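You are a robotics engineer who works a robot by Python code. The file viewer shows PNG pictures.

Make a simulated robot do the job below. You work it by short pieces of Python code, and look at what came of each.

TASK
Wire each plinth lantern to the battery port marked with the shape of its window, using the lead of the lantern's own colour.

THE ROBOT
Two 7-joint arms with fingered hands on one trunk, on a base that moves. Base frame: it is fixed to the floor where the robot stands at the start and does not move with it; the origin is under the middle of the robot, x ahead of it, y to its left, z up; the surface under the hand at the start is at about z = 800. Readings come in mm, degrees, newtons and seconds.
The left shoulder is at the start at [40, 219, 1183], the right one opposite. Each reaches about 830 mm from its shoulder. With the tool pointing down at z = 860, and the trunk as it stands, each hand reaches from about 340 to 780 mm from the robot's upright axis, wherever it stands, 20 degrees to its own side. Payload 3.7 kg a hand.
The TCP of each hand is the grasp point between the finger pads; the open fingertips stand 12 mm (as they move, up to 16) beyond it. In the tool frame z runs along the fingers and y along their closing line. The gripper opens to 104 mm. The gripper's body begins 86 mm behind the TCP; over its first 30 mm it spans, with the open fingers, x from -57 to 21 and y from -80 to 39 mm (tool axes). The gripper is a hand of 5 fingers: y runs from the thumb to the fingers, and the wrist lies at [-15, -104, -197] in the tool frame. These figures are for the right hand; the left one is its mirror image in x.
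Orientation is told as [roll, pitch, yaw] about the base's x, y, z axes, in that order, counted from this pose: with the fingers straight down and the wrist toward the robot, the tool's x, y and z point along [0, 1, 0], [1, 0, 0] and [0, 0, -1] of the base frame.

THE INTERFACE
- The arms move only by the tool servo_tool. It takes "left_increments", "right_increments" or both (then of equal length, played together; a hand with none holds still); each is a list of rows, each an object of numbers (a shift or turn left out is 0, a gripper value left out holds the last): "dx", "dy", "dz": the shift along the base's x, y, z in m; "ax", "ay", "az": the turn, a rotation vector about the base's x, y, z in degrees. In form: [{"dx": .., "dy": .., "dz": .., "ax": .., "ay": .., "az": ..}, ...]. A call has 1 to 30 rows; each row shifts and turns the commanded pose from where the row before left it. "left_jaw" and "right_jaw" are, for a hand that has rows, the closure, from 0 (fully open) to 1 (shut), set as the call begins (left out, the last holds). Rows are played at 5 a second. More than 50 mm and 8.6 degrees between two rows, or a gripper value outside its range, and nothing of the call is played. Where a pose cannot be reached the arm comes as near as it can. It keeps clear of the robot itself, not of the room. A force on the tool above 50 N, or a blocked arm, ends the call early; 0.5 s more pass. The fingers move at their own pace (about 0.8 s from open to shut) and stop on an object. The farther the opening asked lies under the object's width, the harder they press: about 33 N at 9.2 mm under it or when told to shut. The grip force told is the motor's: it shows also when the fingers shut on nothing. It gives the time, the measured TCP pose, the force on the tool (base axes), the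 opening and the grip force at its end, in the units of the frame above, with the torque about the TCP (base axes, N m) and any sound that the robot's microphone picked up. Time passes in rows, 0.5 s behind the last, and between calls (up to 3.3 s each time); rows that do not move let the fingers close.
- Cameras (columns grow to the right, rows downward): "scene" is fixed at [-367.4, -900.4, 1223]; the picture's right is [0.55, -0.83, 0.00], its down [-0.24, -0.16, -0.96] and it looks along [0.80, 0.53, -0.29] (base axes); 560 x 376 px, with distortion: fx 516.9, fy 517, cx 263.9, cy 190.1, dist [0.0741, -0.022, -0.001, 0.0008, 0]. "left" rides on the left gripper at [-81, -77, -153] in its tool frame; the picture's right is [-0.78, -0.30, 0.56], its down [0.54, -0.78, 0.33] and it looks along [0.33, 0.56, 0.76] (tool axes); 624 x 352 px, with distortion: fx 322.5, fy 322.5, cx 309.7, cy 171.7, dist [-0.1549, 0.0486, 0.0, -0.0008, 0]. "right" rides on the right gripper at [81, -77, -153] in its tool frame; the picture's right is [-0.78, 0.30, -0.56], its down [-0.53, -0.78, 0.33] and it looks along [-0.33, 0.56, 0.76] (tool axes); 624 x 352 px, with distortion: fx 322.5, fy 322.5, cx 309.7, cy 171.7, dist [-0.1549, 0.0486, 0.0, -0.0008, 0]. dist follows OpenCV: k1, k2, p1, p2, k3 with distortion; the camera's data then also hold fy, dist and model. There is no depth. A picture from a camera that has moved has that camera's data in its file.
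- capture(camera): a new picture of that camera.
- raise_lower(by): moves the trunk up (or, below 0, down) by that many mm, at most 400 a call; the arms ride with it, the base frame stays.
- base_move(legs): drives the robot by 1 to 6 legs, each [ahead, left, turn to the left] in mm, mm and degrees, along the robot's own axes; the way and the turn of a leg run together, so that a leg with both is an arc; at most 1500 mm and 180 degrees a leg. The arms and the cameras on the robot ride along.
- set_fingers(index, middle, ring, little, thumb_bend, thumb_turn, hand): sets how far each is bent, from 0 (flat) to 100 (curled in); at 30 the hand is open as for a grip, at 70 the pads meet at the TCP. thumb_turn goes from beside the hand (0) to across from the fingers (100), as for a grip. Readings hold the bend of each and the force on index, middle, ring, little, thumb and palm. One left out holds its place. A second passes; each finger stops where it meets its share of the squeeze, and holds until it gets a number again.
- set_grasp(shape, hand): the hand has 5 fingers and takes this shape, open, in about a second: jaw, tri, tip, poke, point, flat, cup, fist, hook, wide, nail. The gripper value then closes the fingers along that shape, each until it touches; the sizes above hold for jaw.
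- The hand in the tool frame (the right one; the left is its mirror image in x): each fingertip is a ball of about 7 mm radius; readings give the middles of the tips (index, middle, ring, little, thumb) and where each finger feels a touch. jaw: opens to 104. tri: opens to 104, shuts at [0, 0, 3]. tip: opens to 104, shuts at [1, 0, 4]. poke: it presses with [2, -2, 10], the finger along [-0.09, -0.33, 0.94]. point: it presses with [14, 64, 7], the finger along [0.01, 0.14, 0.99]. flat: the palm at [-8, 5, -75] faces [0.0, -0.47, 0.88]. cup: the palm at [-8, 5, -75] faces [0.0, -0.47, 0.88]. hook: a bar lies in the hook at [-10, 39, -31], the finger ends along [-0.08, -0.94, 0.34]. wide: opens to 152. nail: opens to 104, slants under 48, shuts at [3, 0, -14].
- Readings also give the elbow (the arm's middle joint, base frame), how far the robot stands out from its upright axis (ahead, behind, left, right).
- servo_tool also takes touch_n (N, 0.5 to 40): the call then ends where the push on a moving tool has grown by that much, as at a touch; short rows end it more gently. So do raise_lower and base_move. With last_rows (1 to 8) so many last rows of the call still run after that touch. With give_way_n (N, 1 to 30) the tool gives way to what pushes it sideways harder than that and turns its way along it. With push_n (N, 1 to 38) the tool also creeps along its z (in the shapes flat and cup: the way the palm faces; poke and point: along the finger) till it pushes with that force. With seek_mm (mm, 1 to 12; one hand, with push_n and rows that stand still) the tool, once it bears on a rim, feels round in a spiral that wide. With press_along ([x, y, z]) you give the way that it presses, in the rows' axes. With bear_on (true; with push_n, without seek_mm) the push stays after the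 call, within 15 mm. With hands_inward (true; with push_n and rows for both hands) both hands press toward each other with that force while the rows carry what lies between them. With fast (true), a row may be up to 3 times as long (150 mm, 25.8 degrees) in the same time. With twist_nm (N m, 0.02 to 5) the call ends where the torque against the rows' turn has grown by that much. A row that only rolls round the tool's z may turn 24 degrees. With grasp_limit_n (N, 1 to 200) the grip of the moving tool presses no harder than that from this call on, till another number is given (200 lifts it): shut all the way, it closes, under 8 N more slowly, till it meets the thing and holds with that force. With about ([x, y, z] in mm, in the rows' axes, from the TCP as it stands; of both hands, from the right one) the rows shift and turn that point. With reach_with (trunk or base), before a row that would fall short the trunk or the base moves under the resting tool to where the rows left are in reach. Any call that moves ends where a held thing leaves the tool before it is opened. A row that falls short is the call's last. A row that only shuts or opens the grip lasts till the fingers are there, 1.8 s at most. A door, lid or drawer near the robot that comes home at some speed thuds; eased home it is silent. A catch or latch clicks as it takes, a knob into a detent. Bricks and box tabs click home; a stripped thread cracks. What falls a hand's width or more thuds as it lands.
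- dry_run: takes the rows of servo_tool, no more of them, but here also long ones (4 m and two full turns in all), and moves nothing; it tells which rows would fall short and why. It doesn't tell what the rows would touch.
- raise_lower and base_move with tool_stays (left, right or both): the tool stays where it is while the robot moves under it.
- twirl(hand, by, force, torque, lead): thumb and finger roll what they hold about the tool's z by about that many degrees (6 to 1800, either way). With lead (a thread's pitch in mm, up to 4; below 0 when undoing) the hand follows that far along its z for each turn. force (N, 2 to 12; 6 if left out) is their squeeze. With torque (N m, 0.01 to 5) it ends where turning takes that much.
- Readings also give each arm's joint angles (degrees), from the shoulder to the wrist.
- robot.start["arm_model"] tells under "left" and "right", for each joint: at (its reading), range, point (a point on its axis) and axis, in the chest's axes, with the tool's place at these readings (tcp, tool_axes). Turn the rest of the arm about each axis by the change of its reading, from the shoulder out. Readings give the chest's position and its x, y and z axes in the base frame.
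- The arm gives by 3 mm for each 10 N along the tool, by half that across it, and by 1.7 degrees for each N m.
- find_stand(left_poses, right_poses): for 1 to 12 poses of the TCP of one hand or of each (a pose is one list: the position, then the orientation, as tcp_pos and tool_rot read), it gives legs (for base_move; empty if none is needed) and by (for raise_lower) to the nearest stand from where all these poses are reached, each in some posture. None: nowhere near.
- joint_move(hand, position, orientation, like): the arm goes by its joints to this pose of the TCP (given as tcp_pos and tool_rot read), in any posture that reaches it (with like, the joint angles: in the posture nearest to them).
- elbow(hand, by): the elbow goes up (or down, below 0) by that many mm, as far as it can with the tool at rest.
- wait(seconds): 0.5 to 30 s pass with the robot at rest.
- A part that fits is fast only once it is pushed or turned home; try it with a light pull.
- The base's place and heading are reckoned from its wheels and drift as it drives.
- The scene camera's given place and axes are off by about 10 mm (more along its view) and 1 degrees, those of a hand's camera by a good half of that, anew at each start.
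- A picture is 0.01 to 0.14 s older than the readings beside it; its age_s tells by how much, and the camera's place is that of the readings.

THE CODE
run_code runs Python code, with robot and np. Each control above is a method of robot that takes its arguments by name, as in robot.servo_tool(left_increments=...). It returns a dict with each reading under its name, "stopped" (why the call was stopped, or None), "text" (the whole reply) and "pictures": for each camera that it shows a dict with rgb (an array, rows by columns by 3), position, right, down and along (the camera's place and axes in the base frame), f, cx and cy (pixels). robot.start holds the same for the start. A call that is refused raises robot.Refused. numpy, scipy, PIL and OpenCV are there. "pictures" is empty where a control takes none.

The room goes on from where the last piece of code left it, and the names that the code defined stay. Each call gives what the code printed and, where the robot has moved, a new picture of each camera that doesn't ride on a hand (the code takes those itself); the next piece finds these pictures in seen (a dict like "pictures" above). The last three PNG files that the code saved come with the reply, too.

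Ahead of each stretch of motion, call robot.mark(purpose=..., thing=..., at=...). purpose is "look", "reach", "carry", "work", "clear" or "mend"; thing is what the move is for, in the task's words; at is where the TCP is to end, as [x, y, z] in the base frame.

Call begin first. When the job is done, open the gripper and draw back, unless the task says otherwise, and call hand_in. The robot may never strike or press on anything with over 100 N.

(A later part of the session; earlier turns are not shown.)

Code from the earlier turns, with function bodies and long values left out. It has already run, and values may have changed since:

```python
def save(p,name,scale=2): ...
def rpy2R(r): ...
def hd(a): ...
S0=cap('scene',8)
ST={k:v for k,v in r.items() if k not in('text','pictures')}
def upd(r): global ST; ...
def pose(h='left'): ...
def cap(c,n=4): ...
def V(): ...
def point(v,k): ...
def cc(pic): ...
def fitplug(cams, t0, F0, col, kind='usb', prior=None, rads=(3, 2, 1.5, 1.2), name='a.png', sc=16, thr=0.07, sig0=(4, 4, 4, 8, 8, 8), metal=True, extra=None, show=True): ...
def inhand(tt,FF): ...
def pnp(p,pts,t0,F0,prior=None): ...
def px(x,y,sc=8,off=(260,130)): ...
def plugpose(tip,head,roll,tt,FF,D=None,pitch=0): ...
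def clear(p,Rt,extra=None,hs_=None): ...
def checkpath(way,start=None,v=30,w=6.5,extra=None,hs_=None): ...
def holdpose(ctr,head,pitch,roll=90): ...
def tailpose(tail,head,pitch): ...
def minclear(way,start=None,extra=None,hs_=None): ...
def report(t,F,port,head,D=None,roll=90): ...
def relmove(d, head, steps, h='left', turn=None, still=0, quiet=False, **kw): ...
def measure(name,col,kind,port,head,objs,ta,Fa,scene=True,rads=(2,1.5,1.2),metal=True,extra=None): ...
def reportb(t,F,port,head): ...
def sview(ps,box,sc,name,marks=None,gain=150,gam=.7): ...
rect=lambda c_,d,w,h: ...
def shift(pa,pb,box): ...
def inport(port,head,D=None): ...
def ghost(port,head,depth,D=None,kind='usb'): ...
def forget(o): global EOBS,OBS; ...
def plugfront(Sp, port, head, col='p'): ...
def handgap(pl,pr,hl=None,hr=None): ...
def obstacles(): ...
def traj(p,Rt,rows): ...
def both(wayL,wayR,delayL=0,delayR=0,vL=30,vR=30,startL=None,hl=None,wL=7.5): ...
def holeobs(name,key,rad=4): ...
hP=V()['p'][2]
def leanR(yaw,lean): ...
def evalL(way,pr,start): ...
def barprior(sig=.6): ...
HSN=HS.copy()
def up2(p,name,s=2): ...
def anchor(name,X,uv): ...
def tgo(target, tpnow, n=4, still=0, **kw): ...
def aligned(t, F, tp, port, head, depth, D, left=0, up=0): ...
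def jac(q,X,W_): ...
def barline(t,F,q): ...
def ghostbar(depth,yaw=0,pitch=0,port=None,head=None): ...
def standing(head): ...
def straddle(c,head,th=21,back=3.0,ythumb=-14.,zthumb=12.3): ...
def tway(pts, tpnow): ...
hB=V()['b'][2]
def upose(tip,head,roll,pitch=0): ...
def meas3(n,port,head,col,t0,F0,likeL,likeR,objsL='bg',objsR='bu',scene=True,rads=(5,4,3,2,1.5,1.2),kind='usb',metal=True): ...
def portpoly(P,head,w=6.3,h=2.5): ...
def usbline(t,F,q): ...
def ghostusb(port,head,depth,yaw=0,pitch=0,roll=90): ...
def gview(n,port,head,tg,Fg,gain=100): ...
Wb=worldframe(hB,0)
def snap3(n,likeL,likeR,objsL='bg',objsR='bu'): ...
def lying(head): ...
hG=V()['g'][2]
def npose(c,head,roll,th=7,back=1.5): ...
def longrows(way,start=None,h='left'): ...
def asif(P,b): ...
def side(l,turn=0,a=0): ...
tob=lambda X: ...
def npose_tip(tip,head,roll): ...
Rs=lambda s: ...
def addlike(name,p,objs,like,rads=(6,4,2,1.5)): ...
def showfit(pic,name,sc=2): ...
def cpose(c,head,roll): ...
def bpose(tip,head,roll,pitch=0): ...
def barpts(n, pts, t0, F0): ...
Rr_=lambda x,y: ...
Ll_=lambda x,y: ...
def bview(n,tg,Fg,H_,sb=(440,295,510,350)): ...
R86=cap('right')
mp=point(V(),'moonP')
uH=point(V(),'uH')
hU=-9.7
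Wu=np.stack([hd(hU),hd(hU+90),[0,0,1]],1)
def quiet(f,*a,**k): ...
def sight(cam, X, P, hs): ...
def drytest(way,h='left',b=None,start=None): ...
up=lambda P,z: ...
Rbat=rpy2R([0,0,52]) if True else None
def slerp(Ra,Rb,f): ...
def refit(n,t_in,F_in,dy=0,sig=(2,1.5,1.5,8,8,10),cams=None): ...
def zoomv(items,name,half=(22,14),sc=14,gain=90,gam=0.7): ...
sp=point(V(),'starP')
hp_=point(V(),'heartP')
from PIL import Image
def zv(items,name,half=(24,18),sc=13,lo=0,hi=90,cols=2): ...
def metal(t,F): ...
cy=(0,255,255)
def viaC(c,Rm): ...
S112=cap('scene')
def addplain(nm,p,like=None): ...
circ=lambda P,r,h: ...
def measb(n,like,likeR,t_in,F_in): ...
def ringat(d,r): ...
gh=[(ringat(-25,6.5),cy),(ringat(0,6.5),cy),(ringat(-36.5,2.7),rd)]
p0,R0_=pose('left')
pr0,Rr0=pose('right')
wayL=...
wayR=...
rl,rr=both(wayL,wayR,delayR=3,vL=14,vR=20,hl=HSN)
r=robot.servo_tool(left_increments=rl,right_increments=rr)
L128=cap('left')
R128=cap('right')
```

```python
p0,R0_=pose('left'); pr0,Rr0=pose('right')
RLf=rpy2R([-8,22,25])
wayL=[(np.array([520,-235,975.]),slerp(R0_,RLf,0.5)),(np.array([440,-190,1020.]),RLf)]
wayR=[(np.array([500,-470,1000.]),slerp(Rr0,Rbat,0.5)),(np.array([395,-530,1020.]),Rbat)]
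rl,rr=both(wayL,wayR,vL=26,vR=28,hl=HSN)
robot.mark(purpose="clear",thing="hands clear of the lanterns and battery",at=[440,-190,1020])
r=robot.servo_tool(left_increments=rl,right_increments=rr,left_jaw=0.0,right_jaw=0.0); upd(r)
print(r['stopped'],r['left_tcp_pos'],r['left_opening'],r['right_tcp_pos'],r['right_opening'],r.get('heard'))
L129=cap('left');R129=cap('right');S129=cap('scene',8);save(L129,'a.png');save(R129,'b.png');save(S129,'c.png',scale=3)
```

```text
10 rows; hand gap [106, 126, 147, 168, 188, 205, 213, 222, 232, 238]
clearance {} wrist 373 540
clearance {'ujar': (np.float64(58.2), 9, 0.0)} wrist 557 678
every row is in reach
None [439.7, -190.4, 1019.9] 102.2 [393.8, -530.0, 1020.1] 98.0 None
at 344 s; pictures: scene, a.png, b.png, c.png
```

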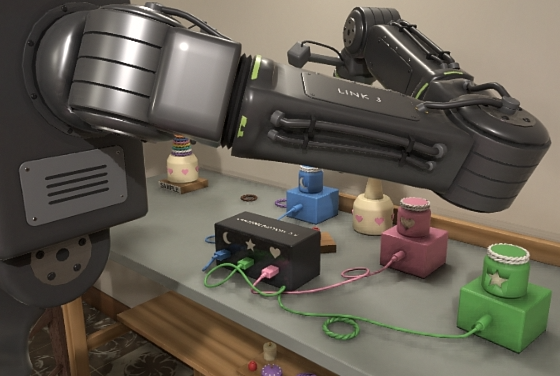

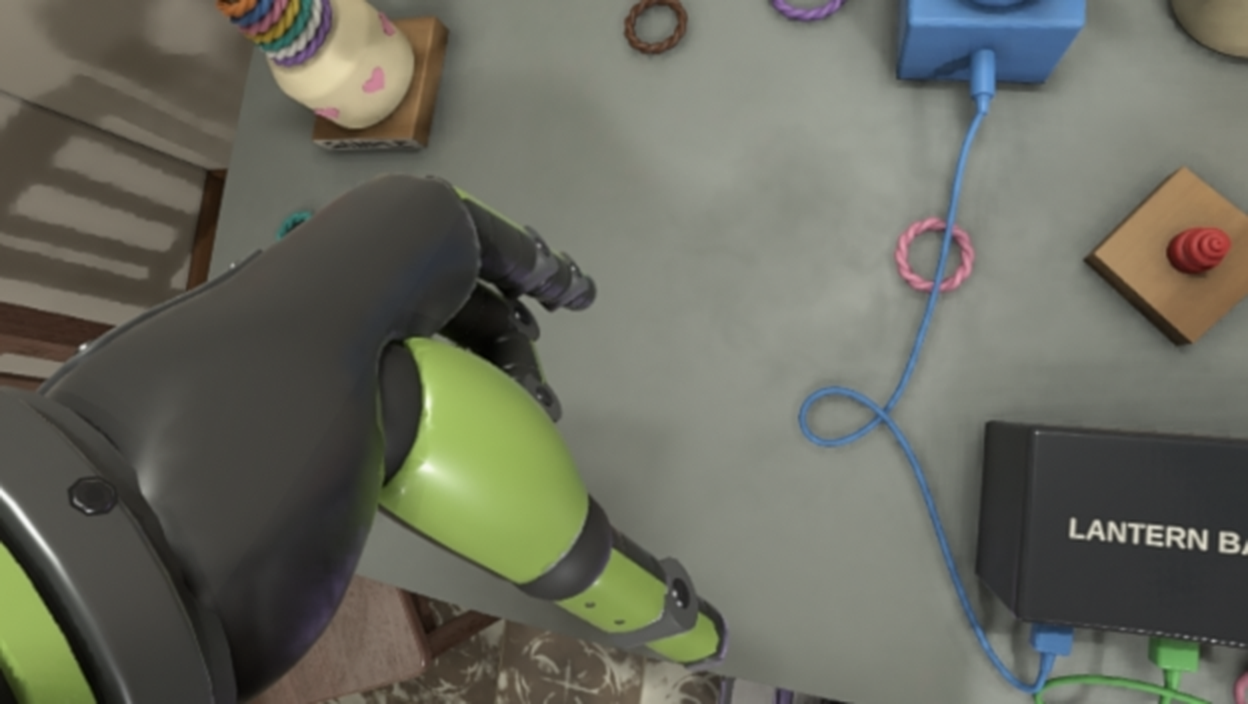

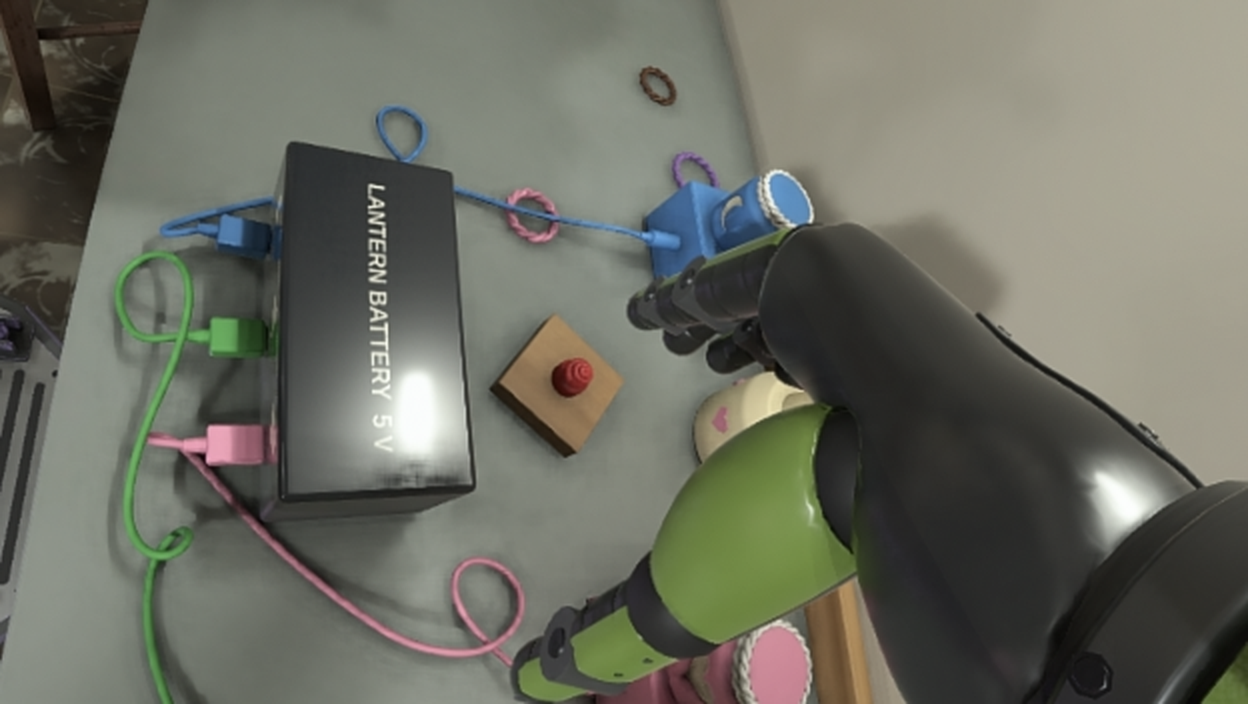

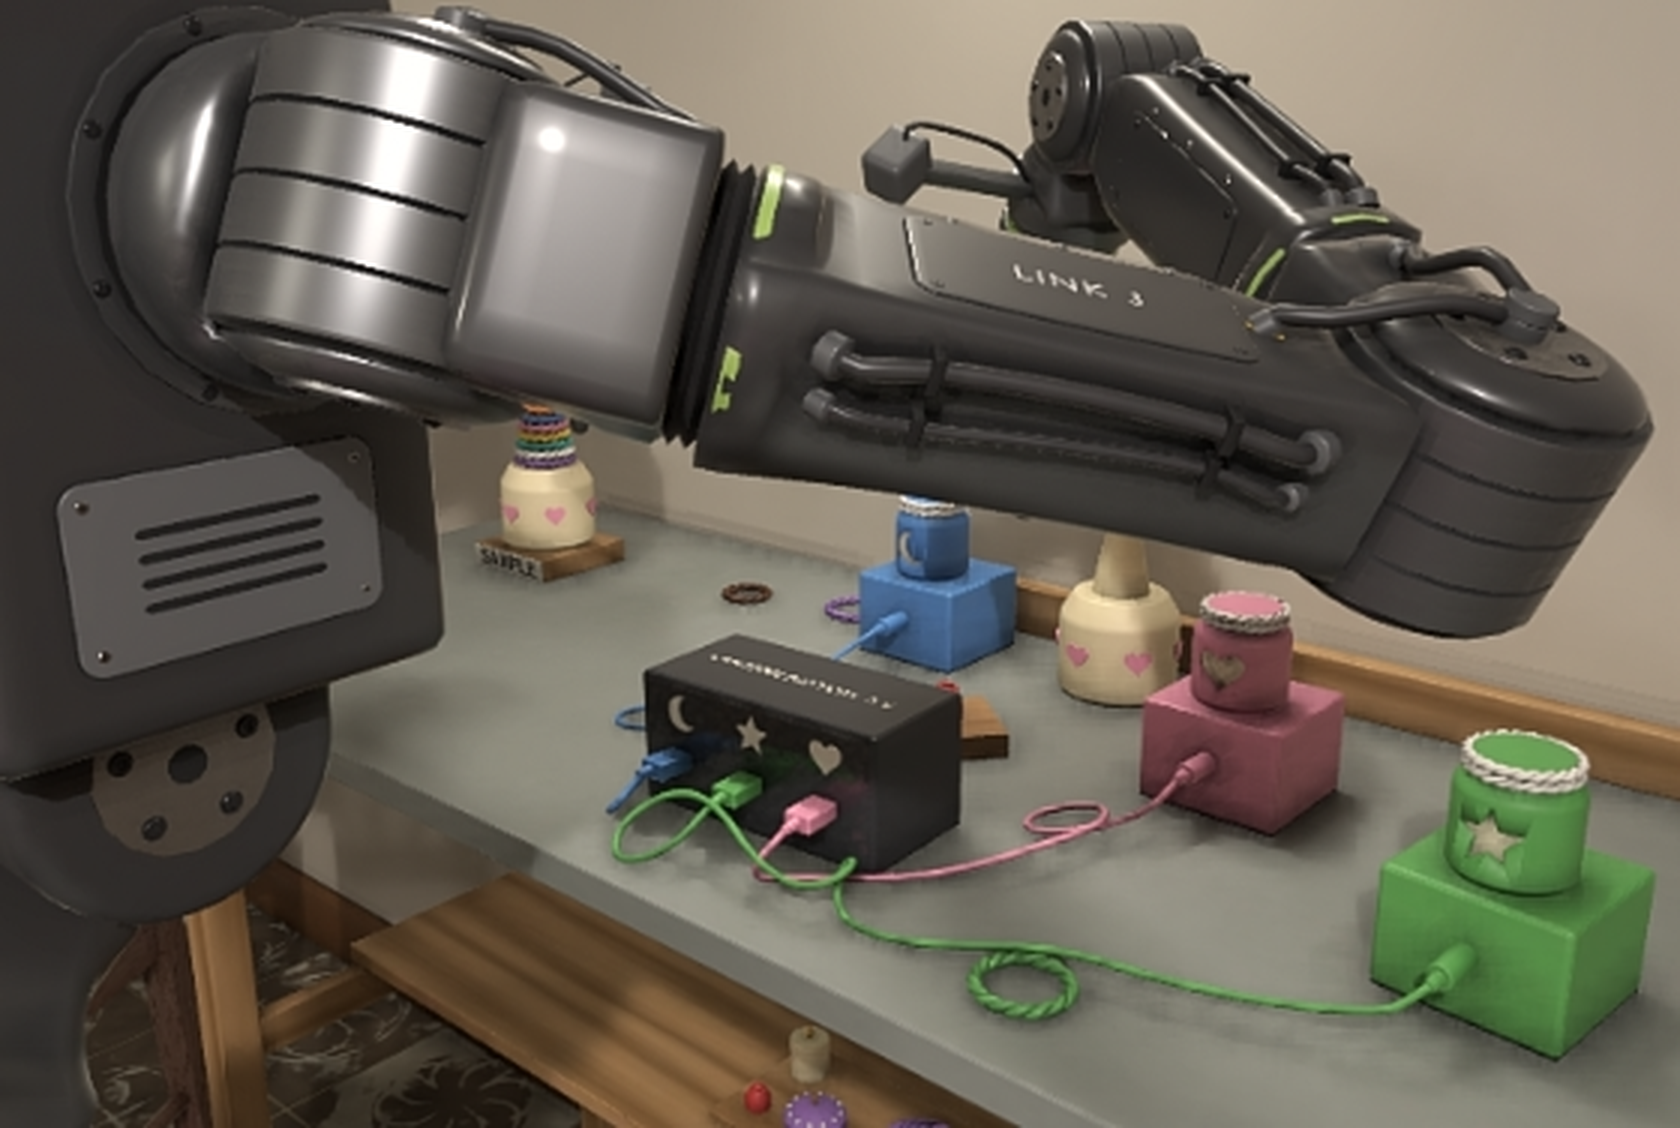

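```python
addlike('R129',R129,'b','R88')
pH_=point(V(),'pH'); gH_=point(V(),'gH')
def ghb(P,h): return [(circ(P-25*hd(h),6.5,h),cy),(circ(P,6.5,h),cy)]
addlike('R86',R86,'g','R84')
zv([(cc('R129'),mp-Wb[:,0]*12,[]),(cc('R129'),sp-Wb[:,0]*12,[]),(cc('R129'),hp_-Wb[:,0]*12,[]),
    (cc('R86'),gH_-hd(hG)*14,ghb(gH_,hG)),(cc(S129),gH_-hd(hG)*14,ghb(gH_,hG)),(cc(S129),pH_-hd(hP)*14,ghb(pH_,hP))],'a.png',half=(26,20),sc=10,hi=190,cols=3)
A=np.array(S0['rgb'],float);B=np.array(S129['rgb'],float)
ov=np.stack([A.mean(2),B.mean(2),B.mean(2)],2)[130:376,140:560]
Image.fromarray(np.clip(ov*1.3,0,255).astype(np.uint8)).resize((1260,738),Image.LANCZOS).save('b.png')
```

```text
R129 [-0.87 -1.18  1.28 -0.25  0.12  0.69] 44
R86 [-0.67  0.47  0.16  0.05  0.08  0.17] 11
at 344 s; pictures: a.png, b.png
```

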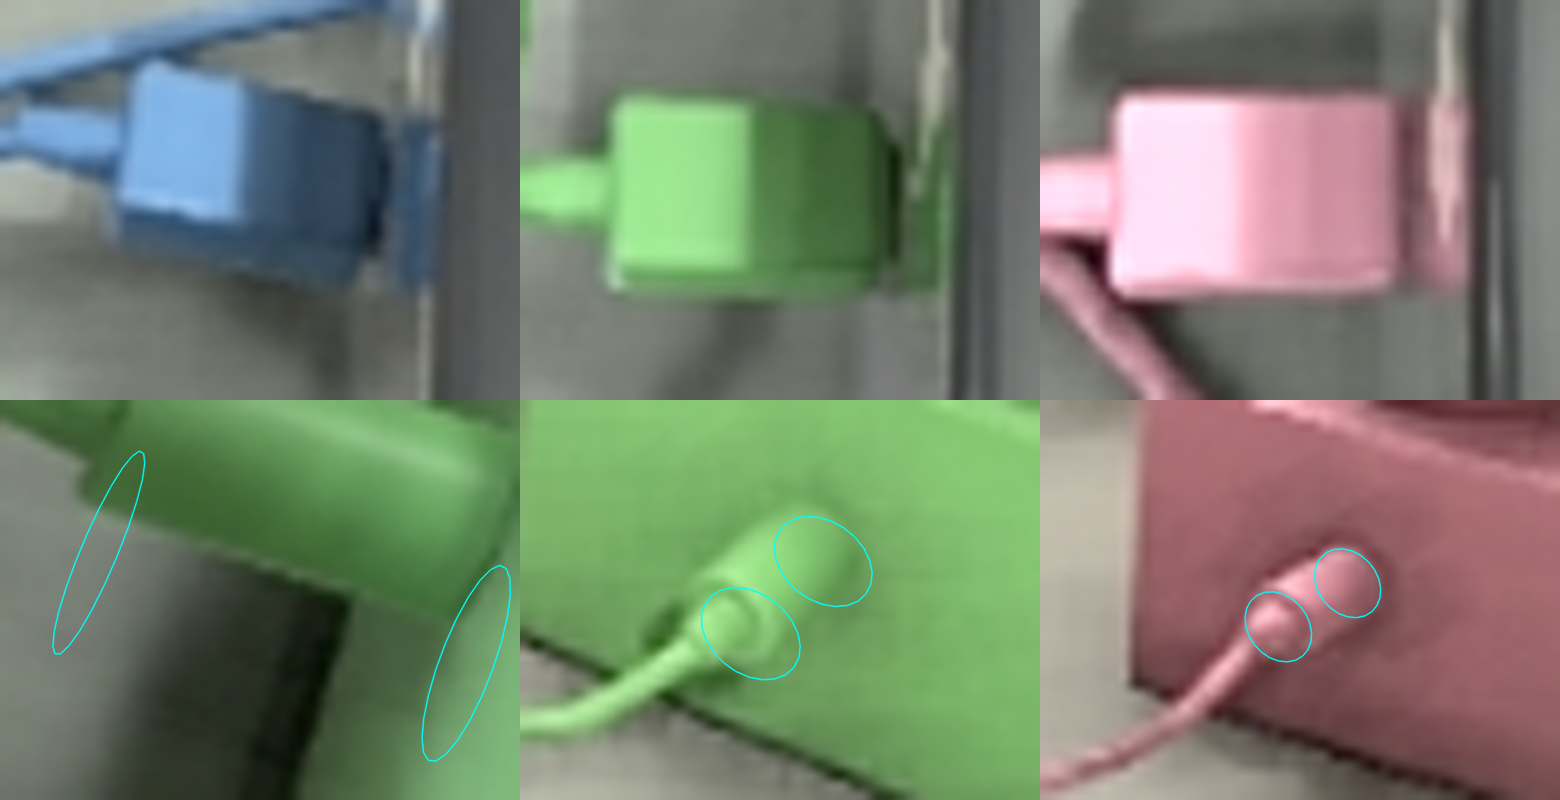

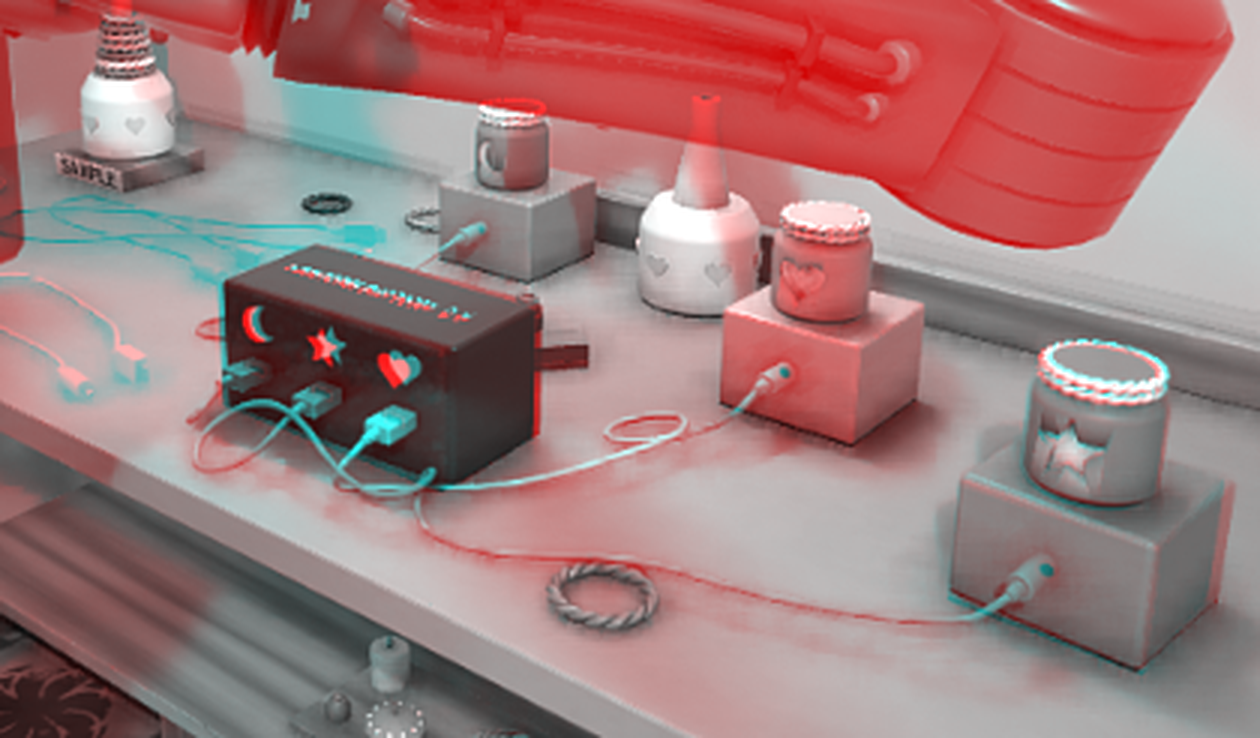

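```python
addlike('L129',L129,'bu','L88')
for nm,P_,col,yaw in (('blue',mp,'u',-6),('green',sp,'g',0),('pink',hp_,'p',0)):
    tg,Fg=ghostusb(P_,hB+yaw,7.2)
    tt,FF=fitplug([cc('R129'),cc(S129)],tg,Fg,col,'usb',rads=(3,2,1.5,1.2),show=False,metal=False,sig0=(2,2,0.3,1,1,5))[:2]
    print(nm); report(tt,FF,P_,hB)
tg,Fg=ghostusb(mp,hB-6,7.2)
for n in ('R110','R111'):
    tt,FF=fitplug([cc(n)],tg,Fg,'u','usb',rads=(3,2,1.5,1.2),show=False,metal=False,sig0=(2,2,0.3,1,1,5))[:2]; print(n); report(tt,FF,mp,hB)
zv([(cc('L129'),mp-Wb[:,0]*12,[]),(cc('L129'),sp-Wb[:,0]*12,[]),(cc(S129),mp-Wb[:,0]*12,[]),(cc(S112),mp-Wb[:,0]*12,[])],'a.png',half=(26,20),sc=12,hi=170,cols=2)
```

```text
L129 [-0.22  0.89  1.27  0.04 -0.12 -0.2 ] 42
fit [ 0.  -2.2  0.5 -0.3  0.5  2.7] sd [0.17 0.26 0.17 0.8  0.79 1.36] n 62 cost 16.0
blue
tip rel port (in,left,up) [ 7.19 -0.4   1.22] turn about (in,left,up) [-0.1  2.7 -6.5]
fit [-1.4 -1.3  0.1  0.7 -0.1 -0.1] sd [0.17 0.33 0.14 0.78 0.68 1.49] n 64 cost 12.7
green
tip rel port (in,left,up) [5.78 0.17 1.33] turn about (in,left,up) [ 0.7 -0.1  0.1]
fit [-2.  -1.2  0.5  1.5  0.7 -0.6] sd [0.21 0.37 0.11 0.81 0.63 1.74] n 48 cost 15.1
pink
tip rel port (in,left,up) [5.16 0.23 1.46] turn about (in,left,up) [ 1.5 -0.6 -0.7]
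fit [-0.7 -3.   0.7 -2.3  0.8  0.9] sd [0.18 0.46 0.27 0.68 0.88 1.68] n 49 cost 25.7
R110
tip rel port (in,left,up) [ 6.52 -0.26  2.7 ] turn about (in,left,up) [-2.3  1.  -6.8]
fit [ 0.6 -2.7  0.6 -1.3  1.3 -4.4] sd [0.13 0.47 0.27 0.65 0.68 1.12] n 64 cost 30.6
R111
tip rel port (in,left,up) [ 7.73 -0.71  4.36] turn about (in,left,up) [-1.5 -4.4 -7.3]
at 344 s; pictures: a.png
```

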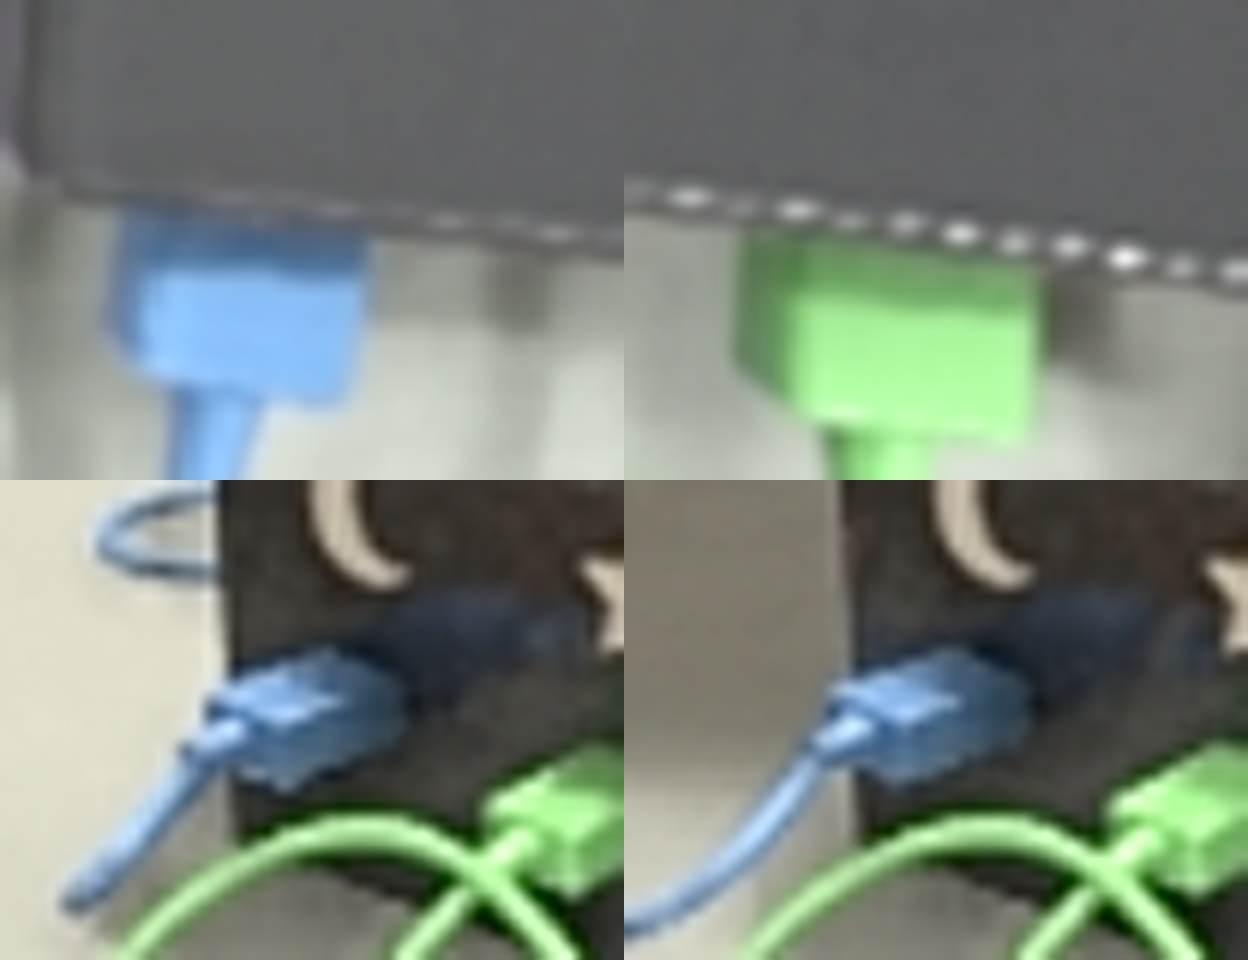

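Request:
hand_in()

```text
Handed in.
```

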